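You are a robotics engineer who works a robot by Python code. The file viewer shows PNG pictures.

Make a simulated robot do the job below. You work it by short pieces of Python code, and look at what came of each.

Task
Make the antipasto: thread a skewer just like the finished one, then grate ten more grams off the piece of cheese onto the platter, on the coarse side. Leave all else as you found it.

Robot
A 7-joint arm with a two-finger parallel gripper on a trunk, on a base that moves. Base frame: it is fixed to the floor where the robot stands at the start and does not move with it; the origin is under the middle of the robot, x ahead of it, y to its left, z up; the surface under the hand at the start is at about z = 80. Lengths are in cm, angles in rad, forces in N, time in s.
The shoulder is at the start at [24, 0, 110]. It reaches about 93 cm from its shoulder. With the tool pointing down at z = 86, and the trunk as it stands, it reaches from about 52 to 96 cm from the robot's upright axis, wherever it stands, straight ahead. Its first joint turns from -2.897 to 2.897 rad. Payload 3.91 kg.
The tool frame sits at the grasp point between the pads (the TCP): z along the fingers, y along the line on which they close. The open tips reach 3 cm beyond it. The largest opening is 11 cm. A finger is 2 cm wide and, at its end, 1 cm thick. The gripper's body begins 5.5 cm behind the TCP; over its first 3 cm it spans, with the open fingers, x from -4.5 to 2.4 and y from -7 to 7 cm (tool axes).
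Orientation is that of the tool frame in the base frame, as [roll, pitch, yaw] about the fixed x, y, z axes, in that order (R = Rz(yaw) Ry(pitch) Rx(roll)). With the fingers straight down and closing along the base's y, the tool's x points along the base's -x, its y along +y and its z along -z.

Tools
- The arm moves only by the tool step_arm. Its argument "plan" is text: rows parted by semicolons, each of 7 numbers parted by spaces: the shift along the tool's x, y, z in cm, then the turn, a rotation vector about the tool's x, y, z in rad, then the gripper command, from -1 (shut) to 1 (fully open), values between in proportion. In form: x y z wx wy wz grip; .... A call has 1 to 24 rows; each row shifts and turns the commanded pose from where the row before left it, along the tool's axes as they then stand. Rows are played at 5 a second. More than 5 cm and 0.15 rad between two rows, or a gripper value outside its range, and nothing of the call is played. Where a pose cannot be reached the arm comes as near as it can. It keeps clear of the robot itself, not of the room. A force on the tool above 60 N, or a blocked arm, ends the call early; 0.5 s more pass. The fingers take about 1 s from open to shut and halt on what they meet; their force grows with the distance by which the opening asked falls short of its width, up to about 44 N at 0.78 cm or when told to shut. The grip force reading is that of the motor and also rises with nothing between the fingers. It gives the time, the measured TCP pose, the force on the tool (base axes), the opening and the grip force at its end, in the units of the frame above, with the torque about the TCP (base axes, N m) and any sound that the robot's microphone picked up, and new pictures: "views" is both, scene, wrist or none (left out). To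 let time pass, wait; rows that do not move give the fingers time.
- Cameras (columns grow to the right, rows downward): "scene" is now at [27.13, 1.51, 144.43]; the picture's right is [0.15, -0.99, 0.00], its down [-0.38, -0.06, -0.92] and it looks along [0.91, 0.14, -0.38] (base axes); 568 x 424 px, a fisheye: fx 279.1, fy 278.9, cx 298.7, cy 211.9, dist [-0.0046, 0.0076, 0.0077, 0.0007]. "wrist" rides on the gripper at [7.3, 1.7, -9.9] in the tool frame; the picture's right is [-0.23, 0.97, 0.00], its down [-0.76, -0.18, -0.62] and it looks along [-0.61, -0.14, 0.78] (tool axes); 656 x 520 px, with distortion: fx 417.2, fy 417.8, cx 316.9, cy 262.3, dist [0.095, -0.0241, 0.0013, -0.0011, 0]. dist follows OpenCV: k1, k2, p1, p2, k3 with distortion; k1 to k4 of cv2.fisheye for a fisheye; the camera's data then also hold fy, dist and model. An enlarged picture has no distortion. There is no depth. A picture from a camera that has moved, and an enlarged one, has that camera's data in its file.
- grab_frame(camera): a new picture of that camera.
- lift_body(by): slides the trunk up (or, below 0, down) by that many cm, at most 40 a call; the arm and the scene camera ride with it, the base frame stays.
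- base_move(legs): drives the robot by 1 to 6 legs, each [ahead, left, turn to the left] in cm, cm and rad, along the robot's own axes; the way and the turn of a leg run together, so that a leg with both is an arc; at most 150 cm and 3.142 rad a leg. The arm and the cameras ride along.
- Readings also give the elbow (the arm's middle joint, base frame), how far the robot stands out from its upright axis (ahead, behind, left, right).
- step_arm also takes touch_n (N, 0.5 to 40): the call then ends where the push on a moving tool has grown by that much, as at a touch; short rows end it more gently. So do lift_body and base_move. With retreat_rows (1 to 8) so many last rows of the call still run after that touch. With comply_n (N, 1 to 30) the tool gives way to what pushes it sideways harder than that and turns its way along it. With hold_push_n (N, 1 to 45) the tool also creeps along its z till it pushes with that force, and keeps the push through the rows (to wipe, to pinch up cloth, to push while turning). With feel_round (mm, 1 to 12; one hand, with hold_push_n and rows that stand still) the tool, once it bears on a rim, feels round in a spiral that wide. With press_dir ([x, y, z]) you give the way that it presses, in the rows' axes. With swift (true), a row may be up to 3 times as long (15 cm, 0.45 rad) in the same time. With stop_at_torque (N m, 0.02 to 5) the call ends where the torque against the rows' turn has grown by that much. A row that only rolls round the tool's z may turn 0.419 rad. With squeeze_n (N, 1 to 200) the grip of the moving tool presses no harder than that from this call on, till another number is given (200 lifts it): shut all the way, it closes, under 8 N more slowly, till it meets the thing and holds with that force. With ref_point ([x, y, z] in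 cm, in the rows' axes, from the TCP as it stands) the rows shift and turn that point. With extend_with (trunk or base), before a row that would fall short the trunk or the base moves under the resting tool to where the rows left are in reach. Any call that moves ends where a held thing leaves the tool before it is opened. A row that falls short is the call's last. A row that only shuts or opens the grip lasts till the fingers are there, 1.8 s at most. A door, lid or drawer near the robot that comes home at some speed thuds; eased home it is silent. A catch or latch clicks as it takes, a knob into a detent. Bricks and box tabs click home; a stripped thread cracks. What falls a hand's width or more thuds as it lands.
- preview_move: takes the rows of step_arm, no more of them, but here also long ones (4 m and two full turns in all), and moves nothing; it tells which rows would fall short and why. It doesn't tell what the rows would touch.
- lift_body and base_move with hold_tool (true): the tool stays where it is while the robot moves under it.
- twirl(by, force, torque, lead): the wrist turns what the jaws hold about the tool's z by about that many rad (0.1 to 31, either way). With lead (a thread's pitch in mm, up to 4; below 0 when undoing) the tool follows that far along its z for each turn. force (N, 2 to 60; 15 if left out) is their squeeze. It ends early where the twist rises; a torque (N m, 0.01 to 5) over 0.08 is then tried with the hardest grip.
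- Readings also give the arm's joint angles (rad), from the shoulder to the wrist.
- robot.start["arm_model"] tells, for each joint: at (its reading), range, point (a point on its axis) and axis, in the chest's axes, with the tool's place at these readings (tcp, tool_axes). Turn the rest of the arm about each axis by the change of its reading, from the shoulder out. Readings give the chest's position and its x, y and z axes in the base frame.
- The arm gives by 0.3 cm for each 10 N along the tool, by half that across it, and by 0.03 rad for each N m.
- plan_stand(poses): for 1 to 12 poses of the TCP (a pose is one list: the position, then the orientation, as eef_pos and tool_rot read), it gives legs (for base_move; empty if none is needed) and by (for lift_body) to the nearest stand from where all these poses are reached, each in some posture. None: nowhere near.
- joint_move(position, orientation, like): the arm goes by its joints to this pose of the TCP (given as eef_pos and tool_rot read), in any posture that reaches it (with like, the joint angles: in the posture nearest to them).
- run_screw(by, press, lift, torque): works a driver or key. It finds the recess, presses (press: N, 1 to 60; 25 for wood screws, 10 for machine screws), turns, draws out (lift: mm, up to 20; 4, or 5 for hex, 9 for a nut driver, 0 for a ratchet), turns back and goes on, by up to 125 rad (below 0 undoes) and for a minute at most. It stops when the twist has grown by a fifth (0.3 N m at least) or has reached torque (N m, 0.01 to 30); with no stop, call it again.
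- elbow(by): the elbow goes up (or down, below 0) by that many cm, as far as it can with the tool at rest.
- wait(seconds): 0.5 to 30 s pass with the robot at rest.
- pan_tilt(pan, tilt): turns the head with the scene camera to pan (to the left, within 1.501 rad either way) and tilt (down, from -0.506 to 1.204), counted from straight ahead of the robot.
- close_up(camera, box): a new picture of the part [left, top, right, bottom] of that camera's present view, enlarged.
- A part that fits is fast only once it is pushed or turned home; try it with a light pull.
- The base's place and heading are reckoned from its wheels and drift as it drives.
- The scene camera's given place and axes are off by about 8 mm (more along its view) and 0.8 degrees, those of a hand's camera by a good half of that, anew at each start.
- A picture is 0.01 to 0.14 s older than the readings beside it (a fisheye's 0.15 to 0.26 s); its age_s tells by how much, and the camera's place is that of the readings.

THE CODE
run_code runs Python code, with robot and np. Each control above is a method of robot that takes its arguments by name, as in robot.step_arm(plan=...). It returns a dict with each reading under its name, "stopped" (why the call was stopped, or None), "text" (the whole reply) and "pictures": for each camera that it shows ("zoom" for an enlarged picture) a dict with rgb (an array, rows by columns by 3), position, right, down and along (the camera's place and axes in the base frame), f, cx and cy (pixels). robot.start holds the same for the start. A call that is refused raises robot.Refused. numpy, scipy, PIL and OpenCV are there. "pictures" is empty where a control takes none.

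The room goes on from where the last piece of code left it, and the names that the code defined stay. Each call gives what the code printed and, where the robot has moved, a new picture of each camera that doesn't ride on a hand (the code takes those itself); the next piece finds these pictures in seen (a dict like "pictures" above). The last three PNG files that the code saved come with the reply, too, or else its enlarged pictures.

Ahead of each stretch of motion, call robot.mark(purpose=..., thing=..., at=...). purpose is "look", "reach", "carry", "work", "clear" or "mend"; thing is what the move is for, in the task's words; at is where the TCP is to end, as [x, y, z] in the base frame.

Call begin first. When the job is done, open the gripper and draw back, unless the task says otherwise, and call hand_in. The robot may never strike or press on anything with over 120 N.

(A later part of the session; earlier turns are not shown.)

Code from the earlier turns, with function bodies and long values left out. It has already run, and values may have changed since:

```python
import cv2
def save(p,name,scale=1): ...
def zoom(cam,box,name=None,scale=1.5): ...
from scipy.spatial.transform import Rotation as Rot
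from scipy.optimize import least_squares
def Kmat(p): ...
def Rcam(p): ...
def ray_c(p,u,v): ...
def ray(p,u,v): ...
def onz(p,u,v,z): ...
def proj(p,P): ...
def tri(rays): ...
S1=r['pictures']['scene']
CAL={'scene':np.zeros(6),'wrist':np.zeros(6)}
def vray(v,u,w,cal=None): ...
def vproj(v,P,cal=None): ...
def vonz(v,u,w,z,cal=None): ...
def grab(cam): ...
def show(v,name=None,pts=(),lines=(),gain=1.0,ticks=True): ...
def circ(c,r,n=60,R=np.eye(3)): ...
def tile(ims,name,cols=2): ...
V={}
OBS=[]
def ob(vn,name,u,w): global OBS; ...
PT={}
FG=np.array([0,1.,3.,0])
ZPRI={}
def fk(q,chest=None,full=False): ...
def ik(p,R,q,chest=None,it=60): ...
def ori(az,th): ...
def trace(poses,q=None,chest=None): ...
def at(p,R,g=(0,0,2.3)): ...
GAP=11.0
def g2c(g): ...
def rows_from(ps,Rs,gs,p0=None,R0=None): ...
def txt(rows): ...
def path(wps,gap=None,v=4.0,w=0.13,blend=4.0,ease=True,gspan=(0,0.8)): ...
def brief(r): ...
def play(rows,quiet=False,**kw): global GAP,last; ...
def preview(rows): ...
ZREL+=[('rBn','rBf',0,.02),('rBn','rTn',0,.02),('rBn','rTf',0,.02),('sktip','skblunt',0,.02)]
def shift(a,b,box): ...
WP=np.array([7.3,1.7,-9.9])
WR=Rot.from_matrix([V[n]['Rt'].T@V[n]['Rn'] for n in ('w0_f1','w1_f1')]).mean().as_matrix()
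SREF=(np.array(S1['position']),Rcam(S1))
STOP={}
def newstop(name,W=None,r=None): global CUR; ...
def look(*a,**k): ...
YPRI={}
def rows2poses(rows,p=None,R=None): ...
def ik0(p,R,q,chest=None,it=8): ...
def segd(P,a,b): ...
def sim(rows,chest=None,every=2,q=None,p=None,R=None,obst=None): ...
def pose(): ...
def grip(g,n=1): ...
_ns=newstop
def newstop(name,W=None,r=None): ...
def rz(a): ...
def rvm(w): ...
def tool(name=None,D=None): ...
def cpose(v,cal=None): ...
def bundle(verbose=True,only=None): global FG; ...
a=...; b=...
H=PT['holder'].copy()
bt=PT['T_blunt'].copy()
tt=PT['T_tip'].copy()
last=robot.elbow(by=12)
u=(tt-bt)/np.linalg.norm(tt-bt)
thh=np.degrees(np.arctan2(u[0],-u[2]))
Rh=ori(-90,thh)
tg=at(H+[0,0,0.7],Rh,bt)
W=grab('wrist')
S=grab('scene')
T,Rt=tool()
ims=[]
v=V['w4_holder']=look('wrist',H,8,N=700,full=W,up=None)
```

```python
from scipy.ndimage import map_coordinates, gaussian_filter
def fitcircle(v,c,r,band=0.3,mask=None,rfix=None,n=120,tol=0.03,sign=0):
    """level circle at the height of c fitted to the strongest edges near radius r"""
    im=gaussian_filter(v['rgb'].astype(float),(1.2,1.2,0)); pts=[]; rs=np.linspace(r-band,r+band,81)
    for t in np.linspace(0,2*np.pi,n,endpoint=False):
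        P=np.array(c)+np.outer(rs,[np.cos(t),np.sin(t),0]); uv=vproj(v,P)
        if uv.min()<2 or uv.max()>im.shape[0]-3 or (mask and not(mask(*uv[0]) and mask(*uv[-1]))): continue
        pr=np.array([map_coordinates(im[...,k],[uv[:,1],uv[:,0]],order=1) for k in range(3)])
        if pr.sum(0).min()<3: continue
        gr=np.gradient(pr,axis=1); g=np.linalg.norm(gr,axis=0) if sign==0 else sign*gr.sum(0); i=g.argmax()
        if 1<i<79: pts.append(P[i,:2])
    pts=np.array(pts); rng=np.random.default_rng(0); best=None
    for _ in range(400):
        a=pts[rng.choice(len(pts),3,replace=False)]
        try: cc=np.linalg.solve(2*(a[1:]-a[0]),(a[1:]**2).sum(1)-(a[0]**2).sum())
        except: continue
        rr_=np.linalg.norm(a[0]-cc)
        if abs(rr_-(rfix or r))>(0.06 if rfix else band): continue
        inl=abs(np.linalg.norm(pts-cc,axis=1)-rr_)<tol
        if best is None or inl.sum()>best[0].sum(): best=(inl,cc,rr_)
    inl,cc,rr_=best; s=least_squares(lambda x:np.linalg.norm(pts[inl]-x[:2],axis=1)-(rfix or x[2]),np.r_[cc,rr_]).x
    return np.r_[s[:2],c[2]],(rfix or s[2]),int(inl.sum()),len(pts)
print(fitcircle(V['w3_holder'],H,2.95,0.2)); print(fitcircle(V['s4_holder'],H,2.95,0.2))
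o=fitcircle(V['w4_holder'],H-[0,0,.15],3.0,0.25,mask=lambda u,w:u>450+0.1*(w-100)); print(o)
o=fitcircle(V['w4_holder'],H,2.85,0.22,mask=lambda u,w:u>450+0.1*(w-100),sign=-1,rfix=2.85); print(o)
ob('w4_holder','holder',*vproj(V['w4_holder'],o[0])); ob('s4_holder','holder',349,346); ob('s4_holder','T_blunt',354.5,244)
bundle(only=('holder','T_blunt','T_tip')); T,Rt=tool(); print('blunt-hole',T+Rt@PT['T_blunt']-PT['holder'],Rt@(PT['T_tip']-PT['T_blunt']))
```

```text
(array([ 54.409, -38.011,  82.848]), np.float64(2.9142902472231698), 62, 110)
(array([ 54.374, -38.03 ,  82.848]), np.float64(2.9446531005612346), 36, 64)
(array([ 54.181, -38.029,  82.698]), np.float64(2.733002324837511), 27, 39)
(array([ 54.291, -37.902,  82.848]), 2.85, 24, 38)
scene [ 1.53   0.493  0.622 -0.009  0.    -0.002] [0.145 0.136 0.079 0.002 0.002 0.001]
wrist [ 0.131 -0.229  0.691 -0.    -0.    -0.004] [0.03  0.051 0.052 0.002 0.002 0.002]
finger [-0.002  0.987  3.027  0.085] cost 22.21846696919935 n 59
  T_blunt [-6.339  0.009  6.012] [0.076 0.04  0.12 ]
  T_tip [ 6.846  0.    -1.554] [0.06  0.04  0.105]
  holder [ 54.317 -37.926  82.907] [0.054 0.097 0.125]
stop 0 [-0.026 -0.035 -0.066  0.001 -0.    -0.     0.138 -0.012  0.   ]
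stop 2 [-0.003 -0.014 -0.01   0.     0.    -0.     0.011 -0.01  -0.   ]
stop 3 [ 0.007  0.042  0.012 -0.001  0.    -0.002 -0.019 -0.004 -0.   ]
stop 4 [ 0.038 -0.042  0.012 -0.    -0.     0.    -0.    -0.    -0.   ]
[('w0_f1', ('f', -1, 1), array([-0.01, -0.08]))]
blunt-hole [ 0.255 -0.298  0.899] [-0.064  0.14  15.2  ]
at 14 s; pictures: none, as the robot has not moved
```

```python
_ls=least_squares
class _S: pass
def gn(res,x0,it=8):
    x=np.array(x0,float)
    for k in range(it):
        r0=res(x); J=np.array([(res(x+1e-6*e)-r0)/1e-6 for e in np.eye(len(x))]).T
        for j in range(6):
            rr_=r0+(J@dx if j else 0); w=(1+(rr_/2.5)**2)**-0.25; dx=-np.linalg.lstsq(J*w[:,None],r0*w,rcond=None)[0]
        x+=dx
        if abs(dx).max()<3e-3: break
    s=_S(); s.x=x; s.jac=J*w[:,None]; s.cost=0.5*(res(x)**2).sum(); return s
def least_squares(f,x0,**k): return gn(f,x0) if 'x_scale' in k else _ls(f,x0,**k)
bundle(); T,Rt=tool(); print('blunt-hole',T+Rt@PT['T_blunt']-PT['holder'],Rt@(PT['T_tip']-PT['T_blunt']))
H=PT['holder'].copy()
for n in('w3_holder','s3_holder','s4_holder'): print(fitcircle(V[n],H-[0,0,.15],3,0.15))
print(fitcircle(V['w3_holder'],H,2.83,0.08,mask=lambda u,w:u>300,sign=-1))
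tile([show(V[n],lines=[circ(H,2.85),circ(H-[0,0,.15],3.0),circ(H-[0,0,2.85],3.0)],pts=[H]) for n in('s4_holder','w4_holder')],'a.png')
```

```text
scene [ 1.53   0.493  0.622 -0.009  0.    -0.002] [0.141 0.134 0.076 0.002 0.002 0.001]
wrist [ 0.131 -0.229  0.691 -0.    -0.    -0.004] [0.03  0.05  0.051 0.002 0.002 0.001]
finger [-0.002  0.987  3.027  0.085] cost 25.384473013188874 n 59
  T_blunt [-6.339  0.009  6.012] [0.075 0.04  0.118]
  T_tip [ 6.846 -0.    -1.554] [0.059 0.04  0.104]
  black [54.37  11.912 82.   ] [15.124  7.495 30.   ]
  bread [ 78.136 -10.589  81.165] [0.221 0.088 0.237]
  c1 [ 69.977 -37.962  80.837] [0.655 0.575 0.92 ]
  c2 [ 68.944 -35.358  82.092] [0.659 0.524 0.934]
  c3 [ 70.299 -35.011  81.349] [0.808 0.591 1.101]
  cuc [82.402  6.754 81.015] [0.135 0.084 0.126]
  holder [ 54.317 -37.926  82.907] [0.053 0.094 0.123]
  mozz [64.754 36.333 82.372] [0.129 0.13  0.165]
  olive [67.435 12.063 82.575] [0.104 0.074 0.118]
  rBf [53.881 29.265 82.108] [0.093 0.113 0.092]
  rBn [52.384 29.367 82.11 ] [0.092 0.113 0.091]
  rTf [53.293 19.213 82.109] [0.084 0.09  0.093]
  rTn [51.782 19.311 82.112] [0.082 0.09  0.093]
  salami [75.53  32.396 81.051] [0.137 0.113 0.113]
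  skblunt [53.248 31.886 81.871] [0.095 0.121 0.099]
  sktip [52.371 16.68  81.871] [0.086 0.082 0.101]
  tomato [84.227 15.093 82.209] [0.157 0.09  0.143]
  yellow [59.227 22.777 83.031] [0.091 0.078 0.078]
stop 0 [-0.026 -0.035 -0.066  0.001 -0.    -0.     0.138 -0.012  0.   ]
stop 2 [-0.003 -0.014 -0.01   0.     0.    -0.     0.011 -0.01  -0.   ]
stop 3 [ 0.007  0.042  0.012 -0.001  0.    -0.002 -0.019 -0.004 -0.   ]
stop 4 [ 0.038 -0.042  0.012 -0.    -0.     0.    -0.    -0.    -0.   ]
[('w0_f1', ('f', -1, 1), array([-0.01, -0.08]))]
blunt-hole [ 0.255 -0.298  0.899] [-0.064  0.14  15.2  ]
(array([ 54.333, -37.919,  82.757]), np.float64(2.907933846668489), 78, 107)
(array([ 54.314, -37.937,  82.757]), np.float64(2.9080418114063233), 111, 120)
(array([ 54.355, -37.917,  82.757]), np.float64(2.9090457327348074), 66, 90)
(array([ 54.325, -37.819,  82.907]), np.float64(2.892926898019601), 29, 33)
at 14 s; pictures: a.png
```

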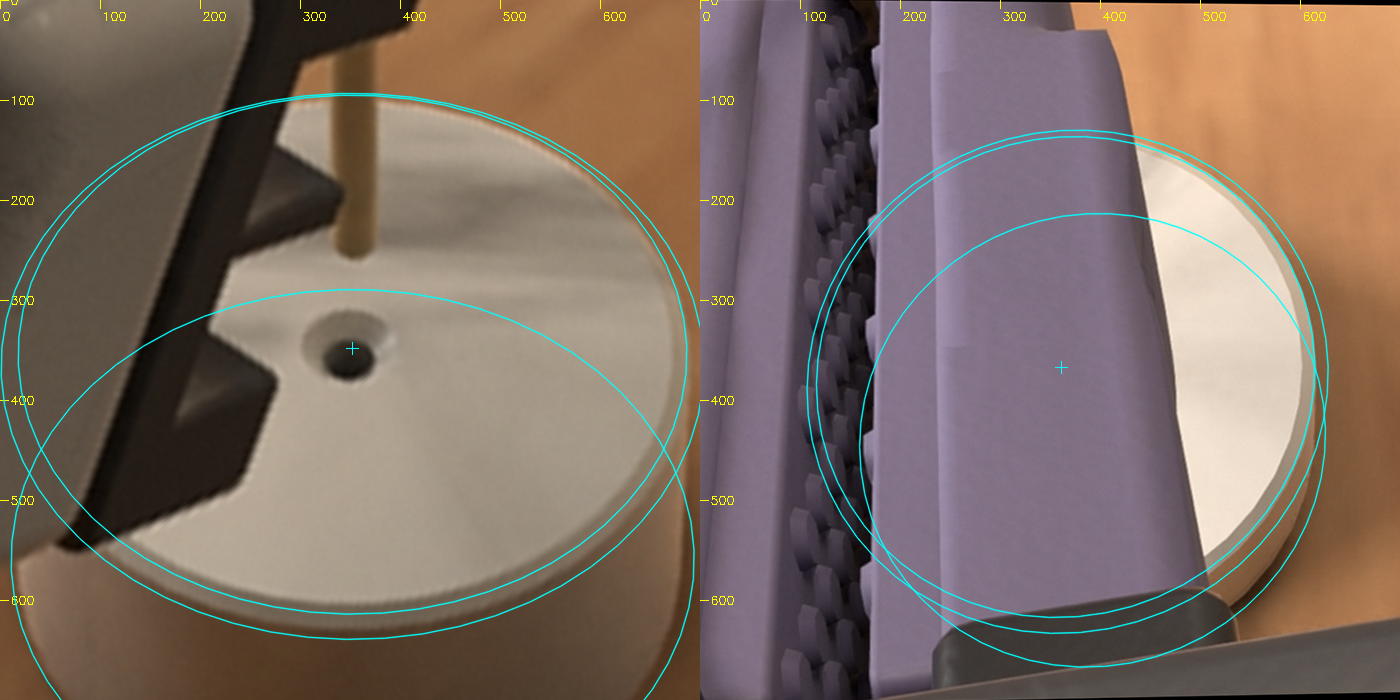

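```python
o=fitcircle(V['w4_holder'],H,2.72,0.15,mask=lambda u,w:u>450+0.1*(w-100) and w>240,sign=-1); print(o)
print(fitcircle(V['w3_holder'],H,2.74,0.1,mask=lambda u,w:u>310 and w>230,sign=-1))
o=fitcircle(V['w4_holder'],H,2.72,0.15,mask=lambda u,w:u>450+0.1*(w-100) and w>240,sign=-1,rfix=2.76); print(o)
ob('w4_holder','holder',*vproj(V['w4_holder'],o[0]))
bundle(only=('holder','T_blunt','T_tip')); T,Rt=tool(); print('blunt-hole',T+Rt@PT['T_blunt']-PT['holder'],Rt@(PT['T_tip']-PT['T_blunt']))
T2,R2=tool('2'); print('as lay',R2.T@(PT['skblunt']-T2),R2.T@(PT['sktip']-T2))
v=V['w3_f']; T3,R3=tool('3')
for uv in[(166,3),(382,483)]:
    o,dd=vray(v,*uv); a,b=T3+R3@PT['T_blunt'],T3+R3@PT['T_tip']; n=np.cross(dd,b-a); print('line miss',(o-a)@n/np.linalg.norm(n),n/np.linalg.norm(n))
```

```text
(array([ 54.085, -37.97 ,  82.907]), np.float64(2.6218154423991233), 16, 26)
(array([ 54.346, -37.919,  82.907]), np.float64(2.7650183961293884), 27, 27)
(array([ 54.375, -37.944,  82.907]), 2.76, 15, 26)
scene [ 1.527  0.482  0.623 -0.009  0.    -0.002] [0.141 0.133 0.076 0.002 0.002 0.001]
wrist [ 0.132 -0.229  0.694 -0.    -0.    -0.005] [0.03  0.049 0.051 0.002 0.002 0.001]
finger [-0.002  0.987  3.028  0.085] cost 23.967727944672088 n 59
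  T_blunt [-6.332  0.007  6.001] [0.075 0.04  0.118]
  T_tip [ 6.851 -0.    -1.56 ] [0.059 0.04  0.104]
  holder [ 54.366 -37.962  82.854] [0.053 0.095 0.123]
stop 0 [-0.023 -0.032 -0.065  0.001 -0.    -0.     0.151 -0.014  0.   ]
stop 2 [-0.003 -0.015 -0.011  0.     0.    -0.     0.025 -0.013 -0.   ]
stop 3 [ 0.02   0.036  0.004 -0.001  0.    -0.002 -0.003 -0.005 -0.   ]
stop 4 [ 0.021 -0.038  0.022 -0.    -0.     0.    -0.    -0.    -0.   ]
[('w0_f1', ('f', -1, 1), array([-0.01, -0.08]))]
blunt-hole [ 0.189 -0.253  0.973] [-0.063  0.137 15.196]
as lay [-6.297  0.029  6.246] [ 6.907  0.008 -1.349]
line miss -0.0005273587505874421 [-0.967 -0.254  0.   ]
line miss -0.02493668595764138 [-0.966 -0.257  0.   ]
at 14 s; pictures: none, as the robot has not moved
```

```python
H=PT['holder'].copy(); bt=PT['T_blunt'].copy(); tt=PT['T_tip'].copy()
def pose():
    if STOP[CUR]['r'] is last: return tool()
    return np.array(last['eef_pos'],float),Rot.from_euler('xyz',last['tool_rot']).as_matrix()
u=(tt-bt)/np.linalg.norm(tt-bt); thh=np.degrees(np.arctan2(u[0],-u[2])); Rh=ori(-90,thh)
robot.mark(purpose='work',thing='bare skewer into the holder',at=list(at(H-[0,0,2.4],Rh,bt)[0]))
zs_=[0.65,0.3,0,-0.3,-0.7,-1.1,-1.5,-1.85,-2.15,-2.4,-2.6,-2.8,-3.0]
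ps=[at(H+[0,0,z],Rh,bt)[0] for z in zs_]
play(rows_from(ps,[Rh]*len(ps),[0]*len(ps)),touch_n=4)
W=grab('wrist'); newstop('5',W); S=grab('scene'); T,Rt=tool(); print('blunt',T+Rt@bt-H,Rt@u)
ims=[]
v=V['s5_holder']=look('scene',H+[0,0,5],14,N=700,full=S); ims.append(show(v,pts=[H,T+Rt@bt,T+Rt@tt]))
v=V['w5_holder']=look('wrist',T+Rt@[1,0,2],7,N=700,full=W,up=None); ims.append(show(v,lines=[circ(H,2.76),[T+Rt@bt,T+Rt@tt]]))
tile(ims,'a.png')
```

```text
STOPPED stopped in row 5: the force on the tool changed by as much as was asked; the commanded pose now lies on the row's line, as far along as the tool got
t: 15.7 | eef_pos: [54.31, -35.96, 91.27] | tool_rot: [3.14, -1.046, -1.565] | contact_force: [-0.4, 0.1, 0.8] | torque: [0.03, 0.01, 0.03] | finger_gap: 0.27 | finger_force: 29.9 | joints allow a turn about the tool's z of: [4.189, -3.316] | stopped in row 5: the force on the tool changed by as much as was asked; the commanded pose now lies on the row's line, as far along as the tool got
stop 5 cam-eef [-0.058 -0.116  0.089] fk-eef [-0.003 -0.014  0.056] fkR [0.001 0.001 0.001] chest [13.95, -0.02, 109.95]
blunt [-0.073 -0.053 -0.042] [ 0.    -0.005  1.   ]
at 16 s; pictures: scene, a.png
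```

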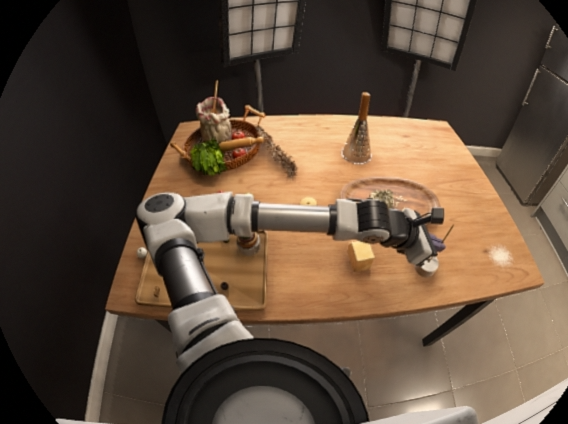

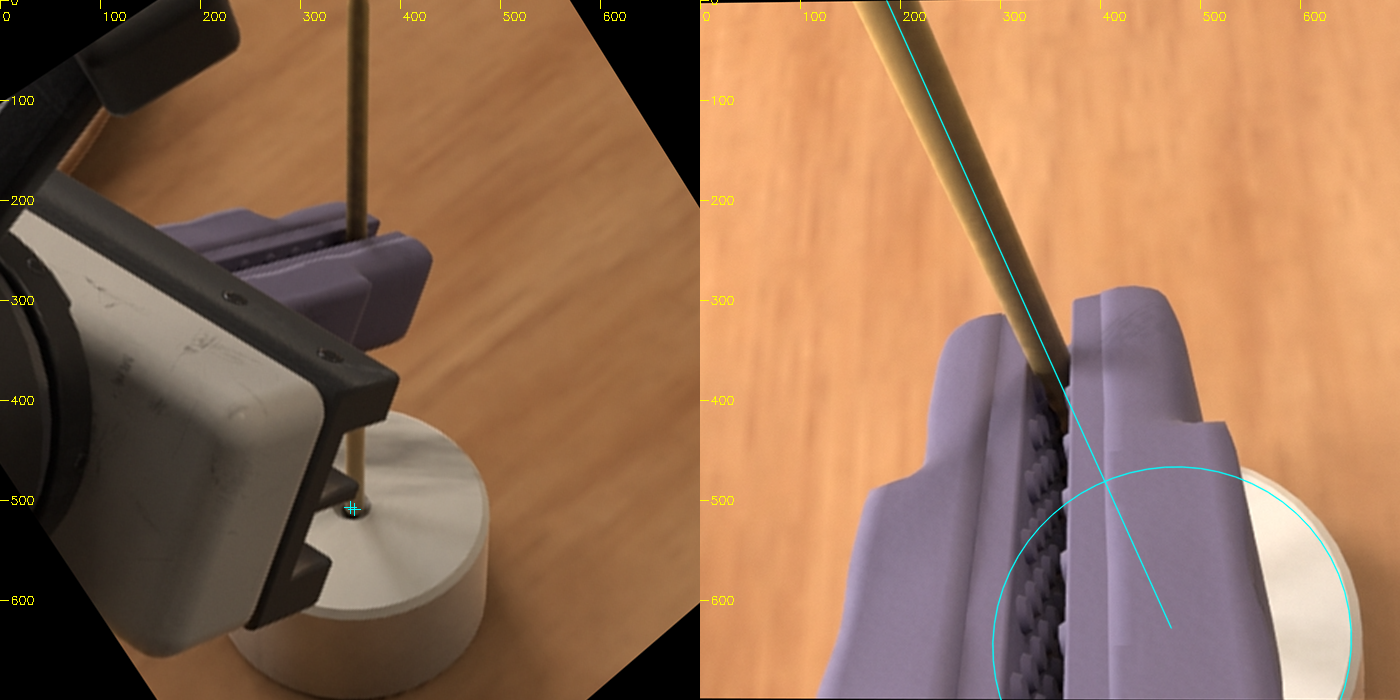

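```python
v=V['s5_h2']=look('scene',H,4,N=800,full=S); a=show(v,gain=1.2)
v2=look('scene',H,4,N=800,full=S); v2['rgb']=((v['rgb'].astype(int)+v2['rgb'])//2).astype(np.uint8)
tile([a,show(v2,lines=[circ(H,0.41),circ(H-[0,0,.19],0.22),circ(T+Rt@bt,0.2)])],'a.png')
```

```text
at 16 s; pictures: a.png
```

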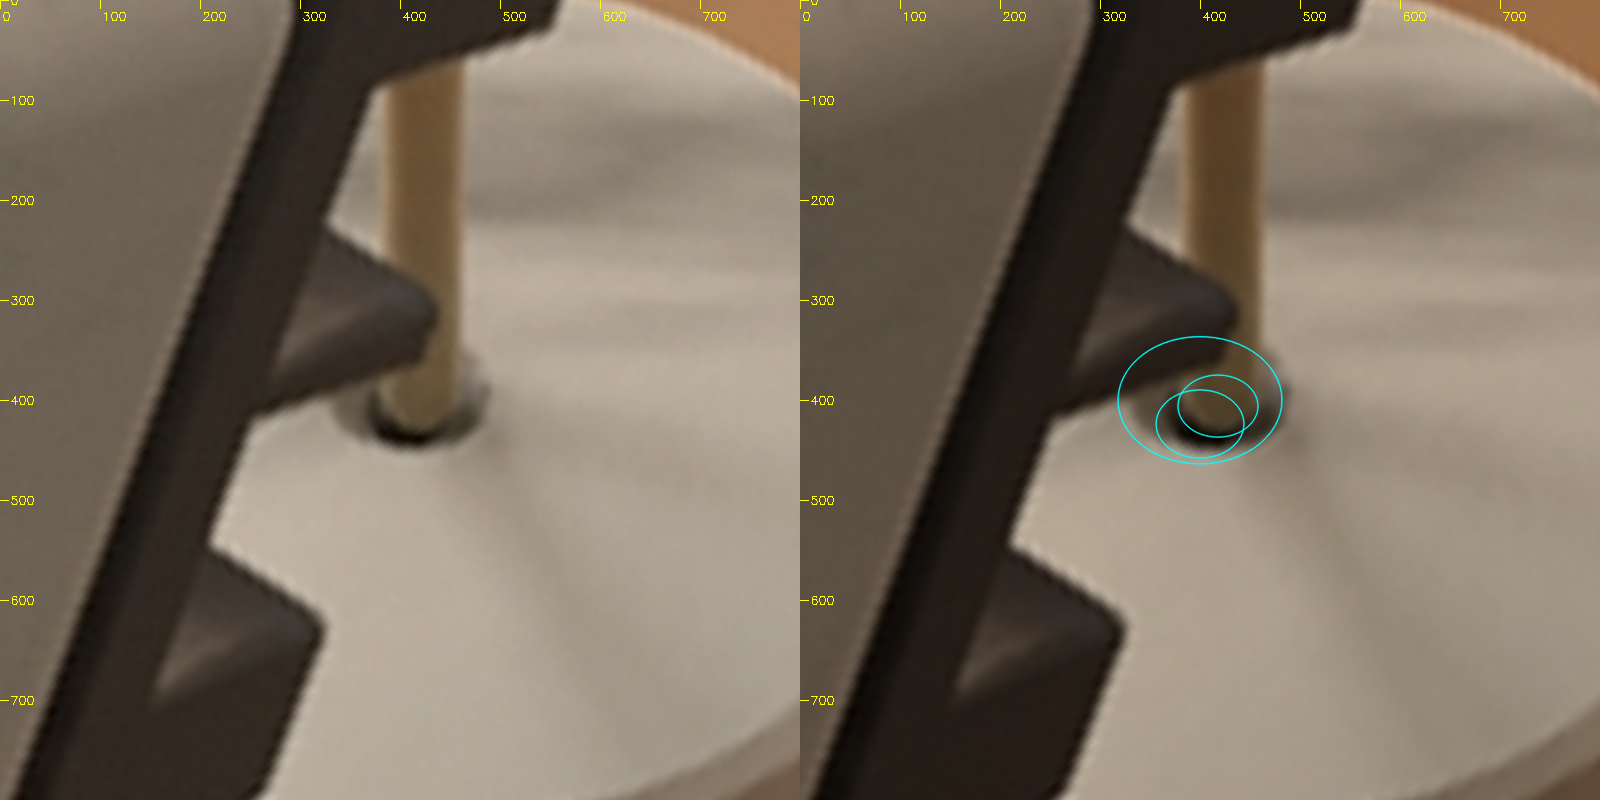

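```python
def rel(ds,g=None):
    R=pose()[1]; return [list(R.T@np.array(d_,float))+[0,0,0,g2c(GAP if g is None else g)] for d_ in ds]
play(rel([(0.03,0.07,-0.1),(0,0,-.2),(0,0,-.25),(0,0,-.3)]+[(0,0,-.4)]*3+[(0,0,-.3)]+[(0,0,-.2)]*4),touch_n=9)
W=grab('wrist'); newstop('6',W); S=grab('scene'); T,Rt=tool(); print('blunt',T+Rt@bt-H,Rt@u)
ims=[]
v=V['s6_holder']=look('scene',H+[0,0,6],14,N=700,full=S); ims.append(show(v,pts=[H,T+Rt@bt,T+Rt@tt]))
v=V['w6_holder']=look('wrist',T+Rt@[1,0,2],7,N=700,full=W,up=None); ims.append(show(v,lines=[circ(H,2.76),[T+Rt@bt,T+Rt@tt]]))
tile(ims,'a.png')
```

```text
STOPPED stopped in row 11: the force on the tool changed by as much as was asked; the commanded pose now lies on the row's line, as far along as the tool got
t: 18.4 | eef_pos: [54.29, -35.72, 88.9] | tool_rot: [3.141, -1.052, -1.565] | contact_force: [-1.2, -0.3, 2.6] | torque: [-0.04, -0.01, -0.02] | finger_gap: 0.27 | finger_force: 29.2 | joints allow a turn about the tool's z of: [4.189, -3.491] | stopped in row 11: the force on the tool changed by as much as was asked; the commanded pose now lies on the row's line, as far along as the tool got
stop 6 cam-eef [-0.044 -0.098  0.017] fk-eef [-0.057 -0.081  0.121] fkR [-0.002  0.001 -0.001] chest [13.93, -0.01, 109.95]
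blunt [-0.079  0.131 -2.421] [-0.001  0.003  1.   ]
at 18 s; pictures: scene, a.png
```

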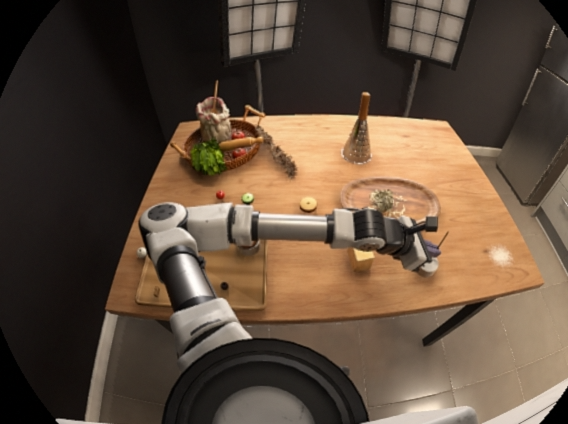

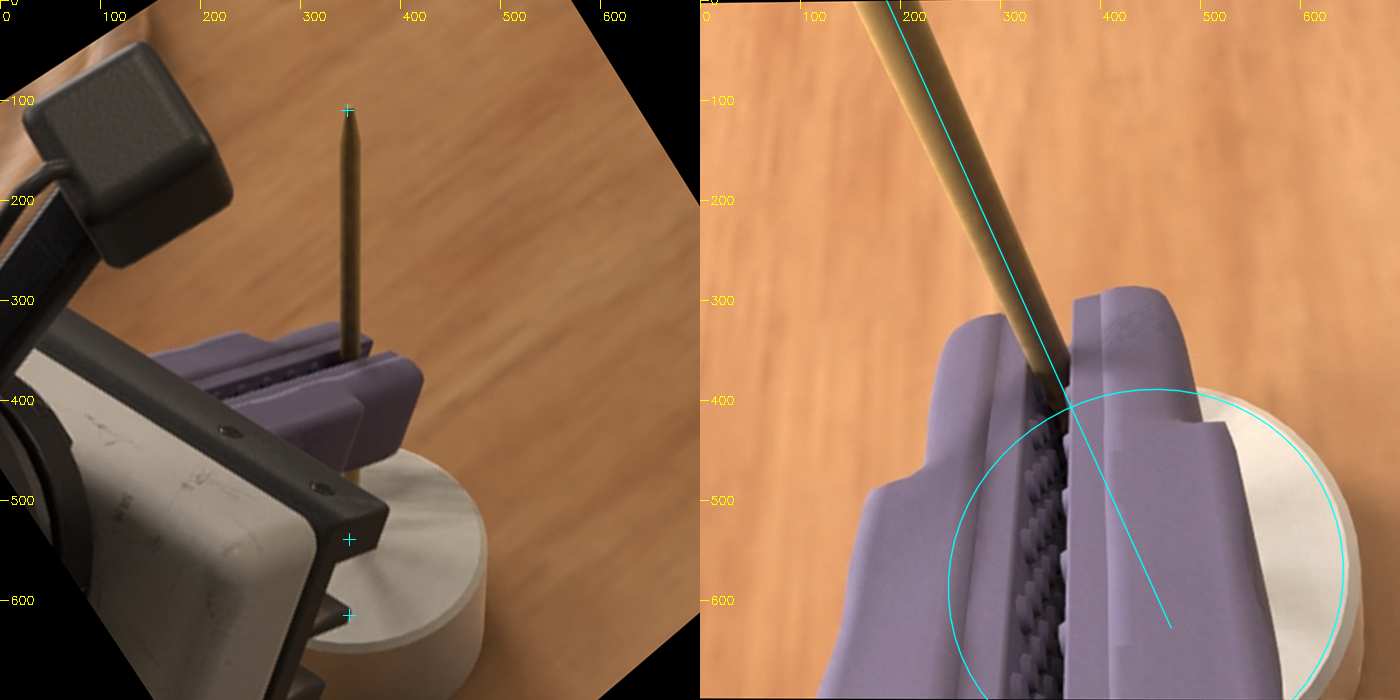

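```python
vm=V['s_model']; c=fitcircle(vm,[64.6,6.3,83.3],2.91,0.35,mask=lambda u,w:w>470,rfix=2.91); print(c)
o,dd=vray(vm,407,120); t=((c[0][:2]-o[:2])@dd[:2])/(dd[:2]@dd[:2]); MT=o+t*dd; print('model tip',MT,'mine',T+Rt@tt)
TIP=T+Rt@tt; ZT=79.95
gfl=np.array([-0.47,0,2.79])
Pb=np.r_[PT['bread'][:2],ZT+0.6]
for az in(-90,-115):
    Rb=ori(az,30); p0,R0=pose()
    rr=path([(p0-5*R0[:,2],R0),at(Pb+[-3,-3,8],Rb,gfl),at(Pb+[0,0,4],Rb,gfl),at(Pb,Rb,gfl)],gap=7.5,blend=3); print(az); sim(rr)
```

```text
(array([64.607,  6.154, 83.3  ]), 2.91, 11, 56)
model tip [64.668  5.866 97.151] mine [ 54.279 -37.789  95.63 ]
-90
0 [ 54.3 -34.3  89.7] [-0.68  1.42  1.82  2.3   2.03  0.45 -0.2 ] e0.0 elbow [ 54.  19. 104.] ['up 19 fore 12 hand 25 cam 37']
2 [ 57.7 -28.3  91.4] [-0.78  1.68  1.84  2.29  1.51  0.33  0.18] e0.0 elbow [ 52.  23. 113.] ['up 26 fore 14 hand 20 cam 32']
4 [ 63.2 -23.3  91.3] [-0.85  1.67  1.76  2.15  1.23  0.58  0.5 ] e0.0 elbow [ 50.  25. 113.] ['up 28 fore 12 hand 16 cam 28']
6 [ 68.8 -18.3  91.3] [-0.86  1.69  1.72  1.99  1.12  0.8   0.65] e0.0 elbow [ 50.  25. 114.] ['up 29 fore 12 hand 16 cam 25']
8 [ 74.3 -13.3  91. ] [-0.83  1.71  1.72  1.79  1.08  0.97  0.78] e0.0 elbow [ 51.  24. 115.] ['up 29 fore 13 hand 16 cam 23']
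10 [78.  -9.8 86. ] [-0.81  1.63  1.78  1.63  1.1   1.    0.92] e0.0 elbow [ 51.  24. 111.] ['up 26 fore 10 hand 16 cam 21']
12 [78.2 -9.6 83.2] [-0.8   1.59  1.82  1.61  1.13  0.97  0.95] e0.0 elbow [ 51.  23. 110.] ['up 25 fore 8 hand 15 cam 21']
-115
0 [ 54.3 -34.3  89.7] [-0.68  1.42  1.82  2.3   2.02  0.45 -0.2 ] e0.0 elbow [ 54.  19. 104.] ['up 19 fore 12 hand 25 cam 37']
2 [ 57.8 -28.3  91.4] [-0.78  1.64  1.82  2.25  1.34  0.39  0.41] e0.0 elbow [ 52.  23. 112.] ['up 26 fore 13 hand 19 cam 32']
4 [ 63.4 -23.4  91.3] [-0.83  1.58  1.7   2.07  1.1   0.76  0.78] e0.0 elbow [ 51.  24. 110.] ['up 26 fore 11 hand 16 cam 28']
6 [ 69.1 -18.4  91.3] [-0.8   1.6   1.66  1.85  1.02  1.03  1.02] e0.0 elbow [ 52.  23. 111.] ['up 26 fore 11 hand 17 cam 25']
8 [ 74.7 -13.4  91. ] [-0.73  1.63  1.67  1.6   1.    1.25  1.23] e0.0 elbow [ 53.  21. 112.] ['up 24 fore 13 hand 19 cam 23']
10 [78.4 -9.8 86. ] [-0.7   1.56  1.72  1.42  1.04  1.3   1.39] e0.0 elbow [ 54.  20. 109.] ['up 22 fore 11 hand 19 cam 20']
12 [78.6 -9.7 83.2] [-0.69  1.52  1.75  1.4   1.06  1.27  1.42] e0.0 elbow [ 54.  20. 108.] ['up 21 fore 9 hand 19 cam 20']
at 18 s; pictures: none, as the robot has not moved
```

```python
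Rb=ori(-105,30); p0,R0=pose()
robot.mark(purpose='clear',thing='bare skewer in the holder',at=list(p0-5*R0[:,2]))
play(grip(2.5),quiet=True)
robot.mark(purpose='reach',thing='bread slice',at=list(at(Pb,Rb,gfl)[0]))
play(path([(p0-5*R0[:,2]+[0,0,2],R0),at(Pb+[-4,-4,9],Rb,gfl),at(Pb+[0,0,3.5],Rb,gfl)],gap=7.2,blend=3)); print(last['elbow'],last['joint angles'])
W=grab('wrist'); newstop('7',W); S=grab('scene'); T,Rt=tool(); save(W,'a.png',1.3)
ims=[]
v=V['s7_tip']=look('scene',TIP,4,N=500,full=S); ims.append(show(v,pts=[TIP]))
v=V['s7_holder']=look('scene',H,7,N=500,full=S); ims.append(show(v,pts=[H]))
v=V['w7_bread']=look('wrist',PT['bread'],7,N=500,full=W,up=None); ims.append(show(v,pts=[PT['bread']]))
v=V['s7_bread']=look('scene',PT['bread']+[0,0,2],10,N=500,full=S); ims.append(show(v,pts=[PT['bread']]+[T+Rt@[a,b*(last['finger_gap']/2+.085),3.03] for a in(-1,1) for b in(-1,1)],gain=1.3))
tile(ims,'b.png')
```

```text
t: 22.5 | eef_pos: [78.72, -9.74, 86.71] | tool_rot: [3.139, -0.526, -1.832] | contact_force: [-0.2, -0.5, -1.1] | torque: [-0.01, -0.03, 0.0] | finger_gap: 7.27 | finger_force: 0.0 | joints allow a turn about the tool's z of: [1.745, -4.887]
[52.88, 21.86, 109.02] [-0.745, 1.557, 1.698, 1.491, 1.08, 1.223, 1.204]
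stop 7 cam-eef [-0.015 -0.006 -0.05 ] fk-eef [-0.015 -0.054  0.028] fkR [-0.001  0.001  0.   ] chest [13.95, -0.02, 109.95]
at 23 s; pictures: scene, a.png, b.png
```

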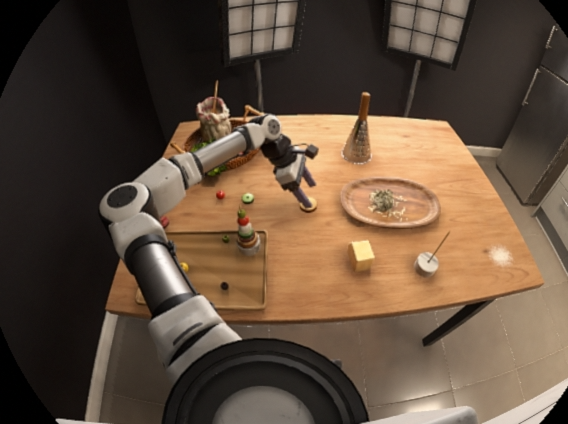

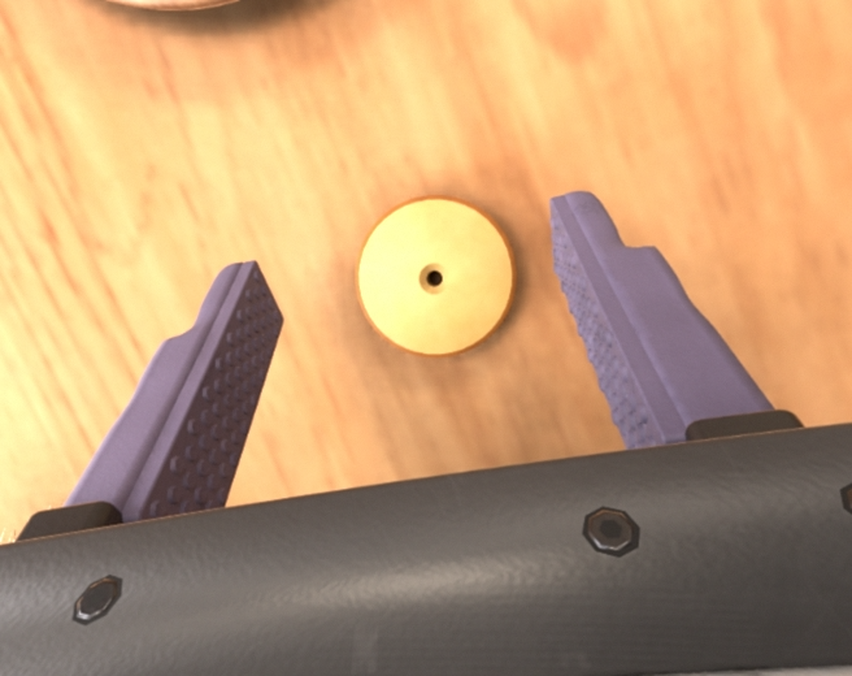

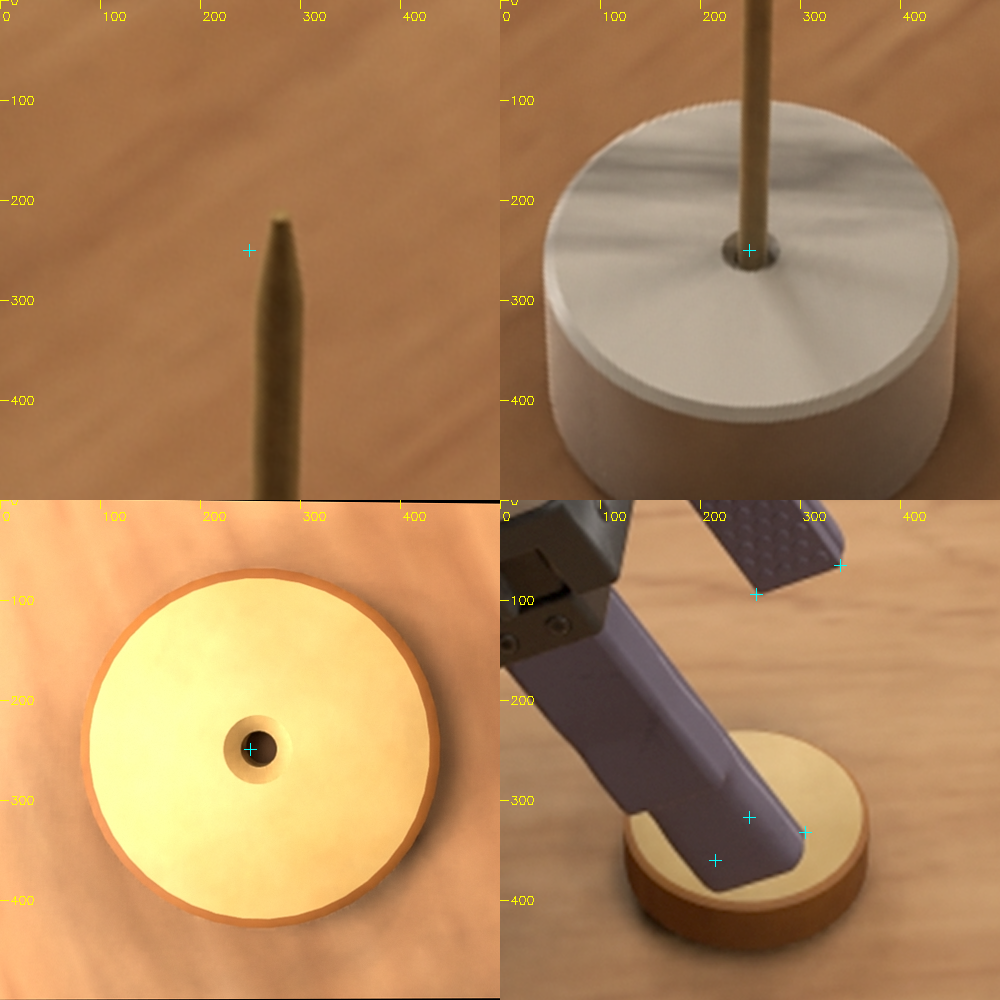

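```python
ob('w7_bread','bread',258.5,249); ob('s7_bread','bread',247,315); ob('s7_bread',('f',-1,-1),257,95); ob('s7_bread',('f',1,-1),341,65); ob('s7_holder','holder',251,250)
bundle(only=('holder','bread','cuc','salami'))
print(fitcircle(V['w7_bread'],PT['bread'],2.38,0.08), fitcircle(V['w7_bread'],PT['bread']-[0,0,.13],2.52,0.08))
Pb=PT['bread'].copy()
tile([show(V['s0_bread'],lines=[circ(Pb,2.38),circ(Pb-[0,0,1.27],2.52)],gain=1.2),show(V['s0_cuc'],lines=[circ(PT['cuc'],1.68),circ(PT['cuc']-[0,0,1.07],1.8)],gain=1.2)],'a.png')
print('tip',vonz(V['s7_tip'],281,216,95.62))
```

```text
scene [ 1.534  0.493  0.631 -0.009  0.    -0.003] [0.139 0.119 0.073 0.002 0.002 0.001]
wrist [ 0.134 -0.23   0.688 -0.    -0.    -0.005] [0.029 0.047 0.05  0.002 0.002 0.001]
finger [-0.002  0.988  3.027  0.086] cost 25.39755037595419 n 64
  bread [ 78.036 -10.54   81.333] [0.059 0.049 0.091]
  cuc [82.395  6.769 81.047] [0.117 0.068 0.114]
  holder [ 54.361 -37.947  82.868] [0.06  0.098 0.119]
  salami [75.527 32.396 81.069] [0.124 0.099 0.11 ]
stop 0 [-0.03  -0.036 -0.064  0.001 -0.    -0.     0.155 -0.005  0.   ]
stop 3 [ 0.022  0.04   0.004 -0.001  0.    -0.002 -0.007 -0.002 -0.   ]
stop 4 [ 0.023 -0.034  0.022 -0.    -0.     0.    -0.005  0.002 -0.   ]
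stop 7 [ 0.003 -0.007 -0.007  0.    -0.    -0.    -0.    -0.    -0.   ]
[('w0_f1', ('f', -1, 1), array([-0.01, -0.08]))]
(array([ 78.049, -10.549,  81.333]), np.float64(2.3596953571084605), 120, 120) (array([ 78.051, -10.551,  81.203]), np.float64(2.510686395797656), 118, 118)
tip [ 54.341 -38.254  95.62 ]
at 23 s; pictures: a.png
```

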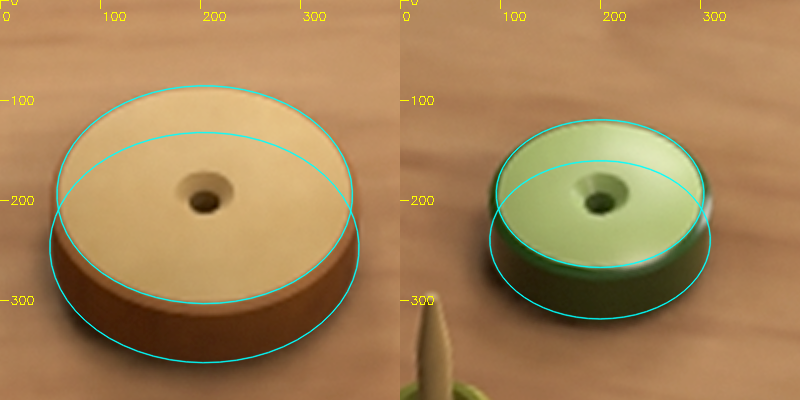

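```python
ZT=79.93; TIP=vonz(V['s7_tip'],281,216,95.62)
Pb=np.r_[PT['bread'][:2],ZT+0.72]; tg=at(Pb,Rb,gfl)
robot.mark(purpose='reach',thing='bread slice',at=list(tg[0]))
play(path([tg],gap=6.4,v=1.6)+grip(0,2),squeeze_n=7)
W=grab('wrist'); newstop('8',W); T,Rt=tool(); print(T+Rt@gfl-Pb,Rot.from_matrix(Rt@Rb.T).as_rotvec())
v=V['w8_bread']=look('wrist',PT['bread'],7,N=700,full=W,up=None); c=fitcircle(v,PT['bread'],2.36,0.14); print(c)
show(v,'a.png',pts=[c[0]],lines=[circ(c[0],c[1])])
```

```text
t: 26.1 | eef_pos: [78.23, -9.65, 83.41] | tool_rot: [-3.134, -0.522, -1.835] | contact_force: [-0.2, 0.2, -0.1] | mean force: [-0.03, 0.18, 0.24] | torque: [-0.01, 0.01, -0.03] | finger_gap: 4.84 | finger_force: 9.2 | joints allow a turn about the tool's z of: [1.745, -4.887]
stop 8 cam-eef [-0.155  0.055 -0.141] fk-eef [-0.059 -0.043 -0.057] fkR [-0.     0.001 -0.001] chest [13.95, -0.02, 109.95]
[-0.096 -0.049  0.061] [-0.001 -0.006  0.001]
(array([ 77.964, -10.505,  81.333]), np.float64(2.362903619329374), 114, 118)
at 26 s; pictures: scene, a.png
```

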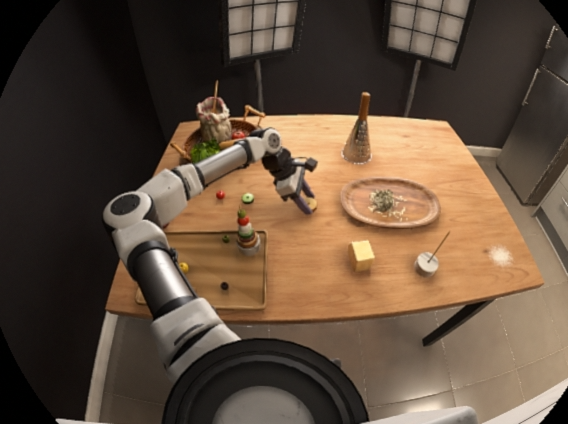

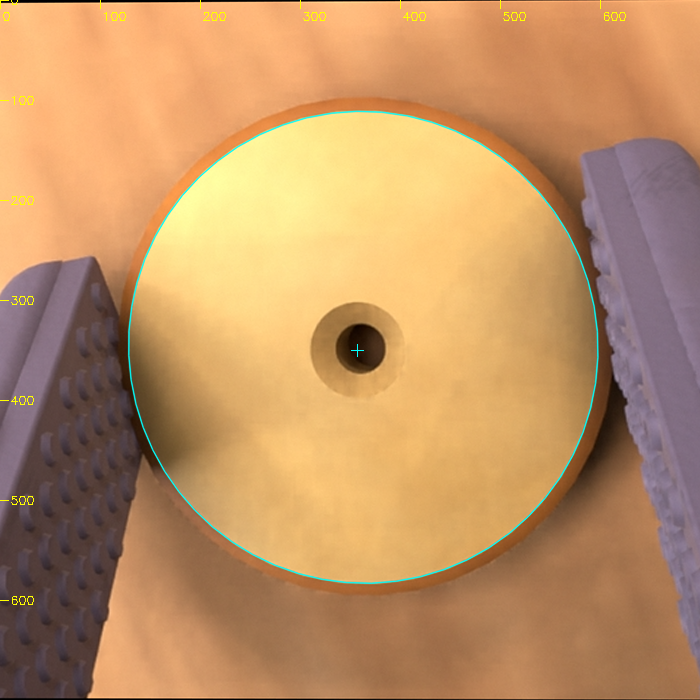

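```python
def held(top,h):
    T,Rt=tool(); return {'top':Rt.T@(top-T),'bot':Rt.T@(top-[0,0,h]-T),'up':Rt.T@np.array([0,0,1.]),'h':h}
def level(R,up):
    w=np.cross(R@up,[0,0,1.]); return rvm(w/max(1e-9,np.linalg.norm(w))*np.arcsin(np.linalg.norm(w)))@R
HD=held(c[0],1.4); print(HD); Rth=level(ori(-112,30),HD['up'])
robot.mark(purpose='carry',thing='bread slice onto the skewer',at=list(at(np.r_[H[:2],82.87],Rth,HD['bot'])[0]))
p0,R0=pose()
play(path([(p0+[0,0,6],R0),at(TIP+[4,4.5,2.6],Rth,HD['bot']),at(TIP+[0,0,1.6],Rth,HD['bot']),at(TIP+[0,0,0.55],Rth,HD['bot'])],blend=2)); print(last['elbow'])
def overtip(n):
    global W,S,T,Rt
    W=grab('wrist'); newstop(n,W); S=grab('scene'); T,Rt=tool(); print('bottom-tip',T+Rt@HD['bot']-TIP,Rt@HD['up'])
    v=V['w%s_tip'%n]=look('wrist',T+Rt@HD['top'],3.5,N=700,full=W,up=None); a=show(v,pts=[TIP],lines=[circ(T+Rt@HD['top'],0.48)])
    v=V['s%s_tip'%n]=look('scene',TIP,8,N=700,full=S); b=show(v,pts=[TIP,T+Rt@HD['top'],T+Rt@HD['bot']],lines=[[TIP-0.3*(TIP-H),H]],gain=1.3)
    tile([a,b],'a.png')
H=PT['holder'].copy(); overtip('9')
```

```text
{'top': array([-0.235, -0.005,  2.208]), 'bot': array([-0.934,  0.004,  3.42 ]), 'up': array([ 0.499, -0.006, -0.866]), 'h': 1.4}
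t: 29.3 | eef_pos: [54.75, -37.41, 99.69] | tool_rot: [-3.138, -0.525, -1.957] | contact_force: [0.1, -0.5, 0.0] | torque: [-0.01, 0.01, -0.01] | finger_gap: 4.84 | finger_force: 9.3 | joints allow a turn about the tool's z of: [2.618, -3.491]
[57.12, 7.67, 121.57]
stop 9 cam-eef [-0.058  0.053 -0.05 ] fk-eef [-0.097 -0.013 -0.068] fkR [ 0.001  0.001 -0.   ] chest [13.95, -0.02, 110.01]
bottom-tip [0.057 0.015 0.626] [0.004 0.002 1.   ]
at 29 s; pictures: scene, a.png
```

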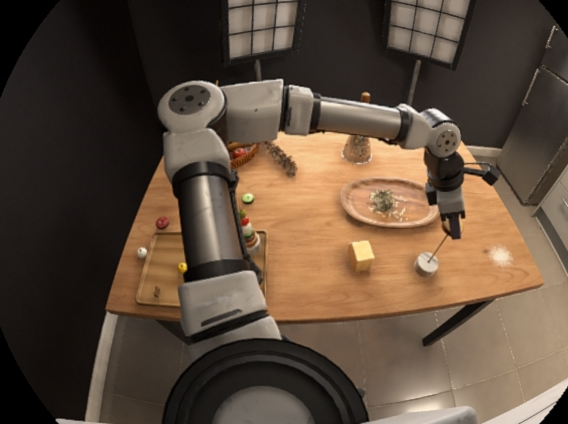

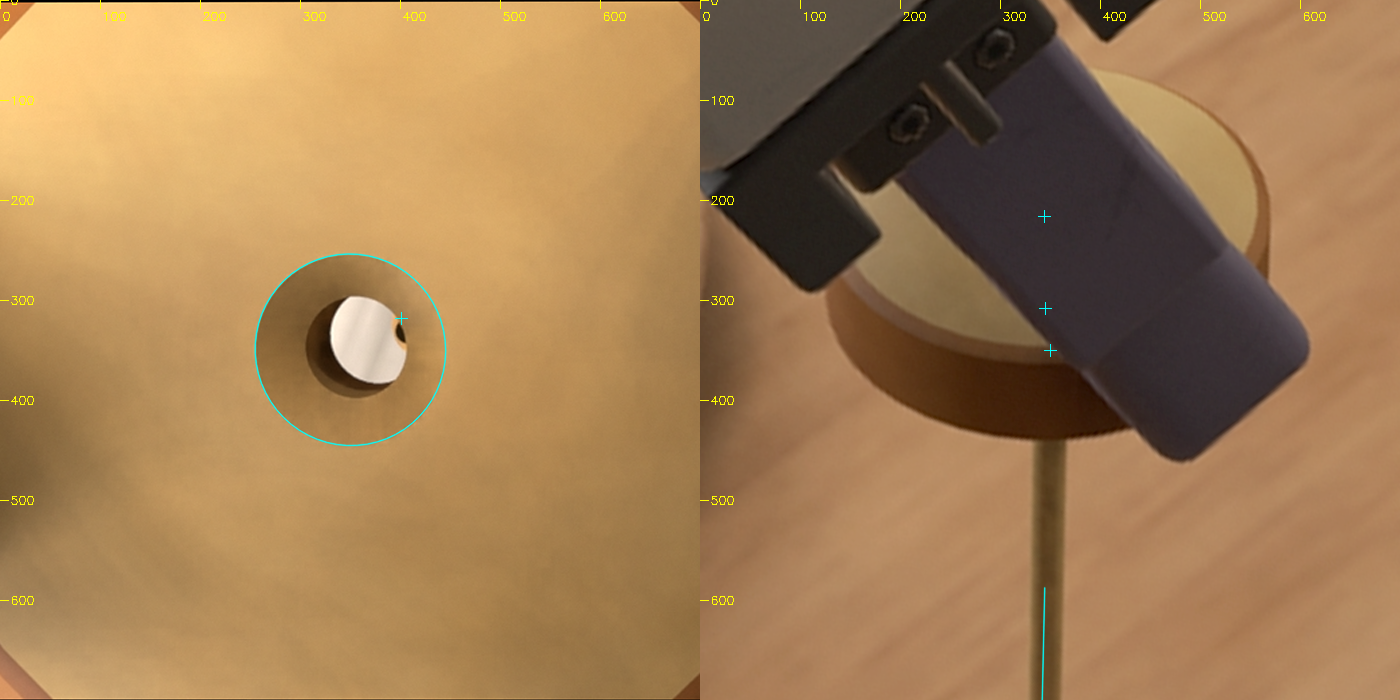

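```python
TIP=vonz(V['w9_tip'],406,331,95.62); print(TIP)
def thread(zseat,touch=4,over=0.25):
    z0=(pose()[0]+pose()[1]@HD['bot'])[2]; zs_=[TIP[2]+0.2,TIP[2]-0.15,TIP[2]-0.55,TIP[2]-1.0]
    n=max(1,int(np.ceil((zs_[-1]-zseat-0.5)/1.0))); zs_+=list(np.linspace(zs_[-1],zseat+0.5,n+1)[1:])+[zseat+0.2,zseat,zseat-over]
    ps=[]
    for z in zs_:
        s=np.clip((TIP[2]-0.6-z)/5,0,1); ps.append(at(np.r_[TIP[:2]+(H[:2]-TIP[:2])*s,z],Rth,HD['bot'])[0])
    play(rows_from(ps,[Rth]*len(ps),[0]*len(ps)),touch_n=touch)
def seated(n):
    global W,S,T,Rt
    W=grab('wrist'); newstop(n,W); S=grab('scene'); T,Rt=tool(); print('bottom',T+Rt@HD['bot'],Rt@HD['up'],'elbow',last['elbow'])
    v=V['w%s'%n]=look('wrist',T+Rt@HD['top'],11,N=700,full=W,up=None); a=show(v,lines=[circ(T+Rt@HD['top'],0.48)])
    v=V['s%s'%n]=look('scene',H+[0,0,6],16,N=700,full=S); b=show(v,gain=1.3)
    tile([a,b],'a.png')
robot.mark(purpose='work',thing='bread slice down the skewer',at=list(at(H,Rth,HD['bot'])[0]))
thread(H[2]); seated('10')
```

```text
[ 54.356 -38.175  95.62 ]
STOPPED stopped in row 19: the force on the tool changed by as much as was asked; the commanded pose now lies on the row's line, as far along as the tool got
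t: 36.0 | eef_pos: [54.59, -37.08, 86.4] | tool_rot: [-3.138, -0.525, -1.957] | contact_force: [1.5, 0.6, 1.3] | torque: [-0.03, -0.02, -0.03] | finger_gap: 4.84 | finger_force: 9.2 | joints allow a turn about the tool's z of: [2.618, -3.84] | stopped in row 19: the force on the tool changed by as much as was asked; the commanded pose now lies on the row's line, as far along as the tool got
stop 10 cam-eef [ 0.033  0.056 -0.04 ] fk-eef [-0.022 -0.016 -0.042] fkR [0.    0.001 0.001] chest [13.95, -0.02, 110.01]
bottom [ 54.269 -37.908  82.96 ] [0.004 0.002 1.   ] elbow [59.27, 6.85, 115.61]
at 36 s; pictures: scene, a.png
```

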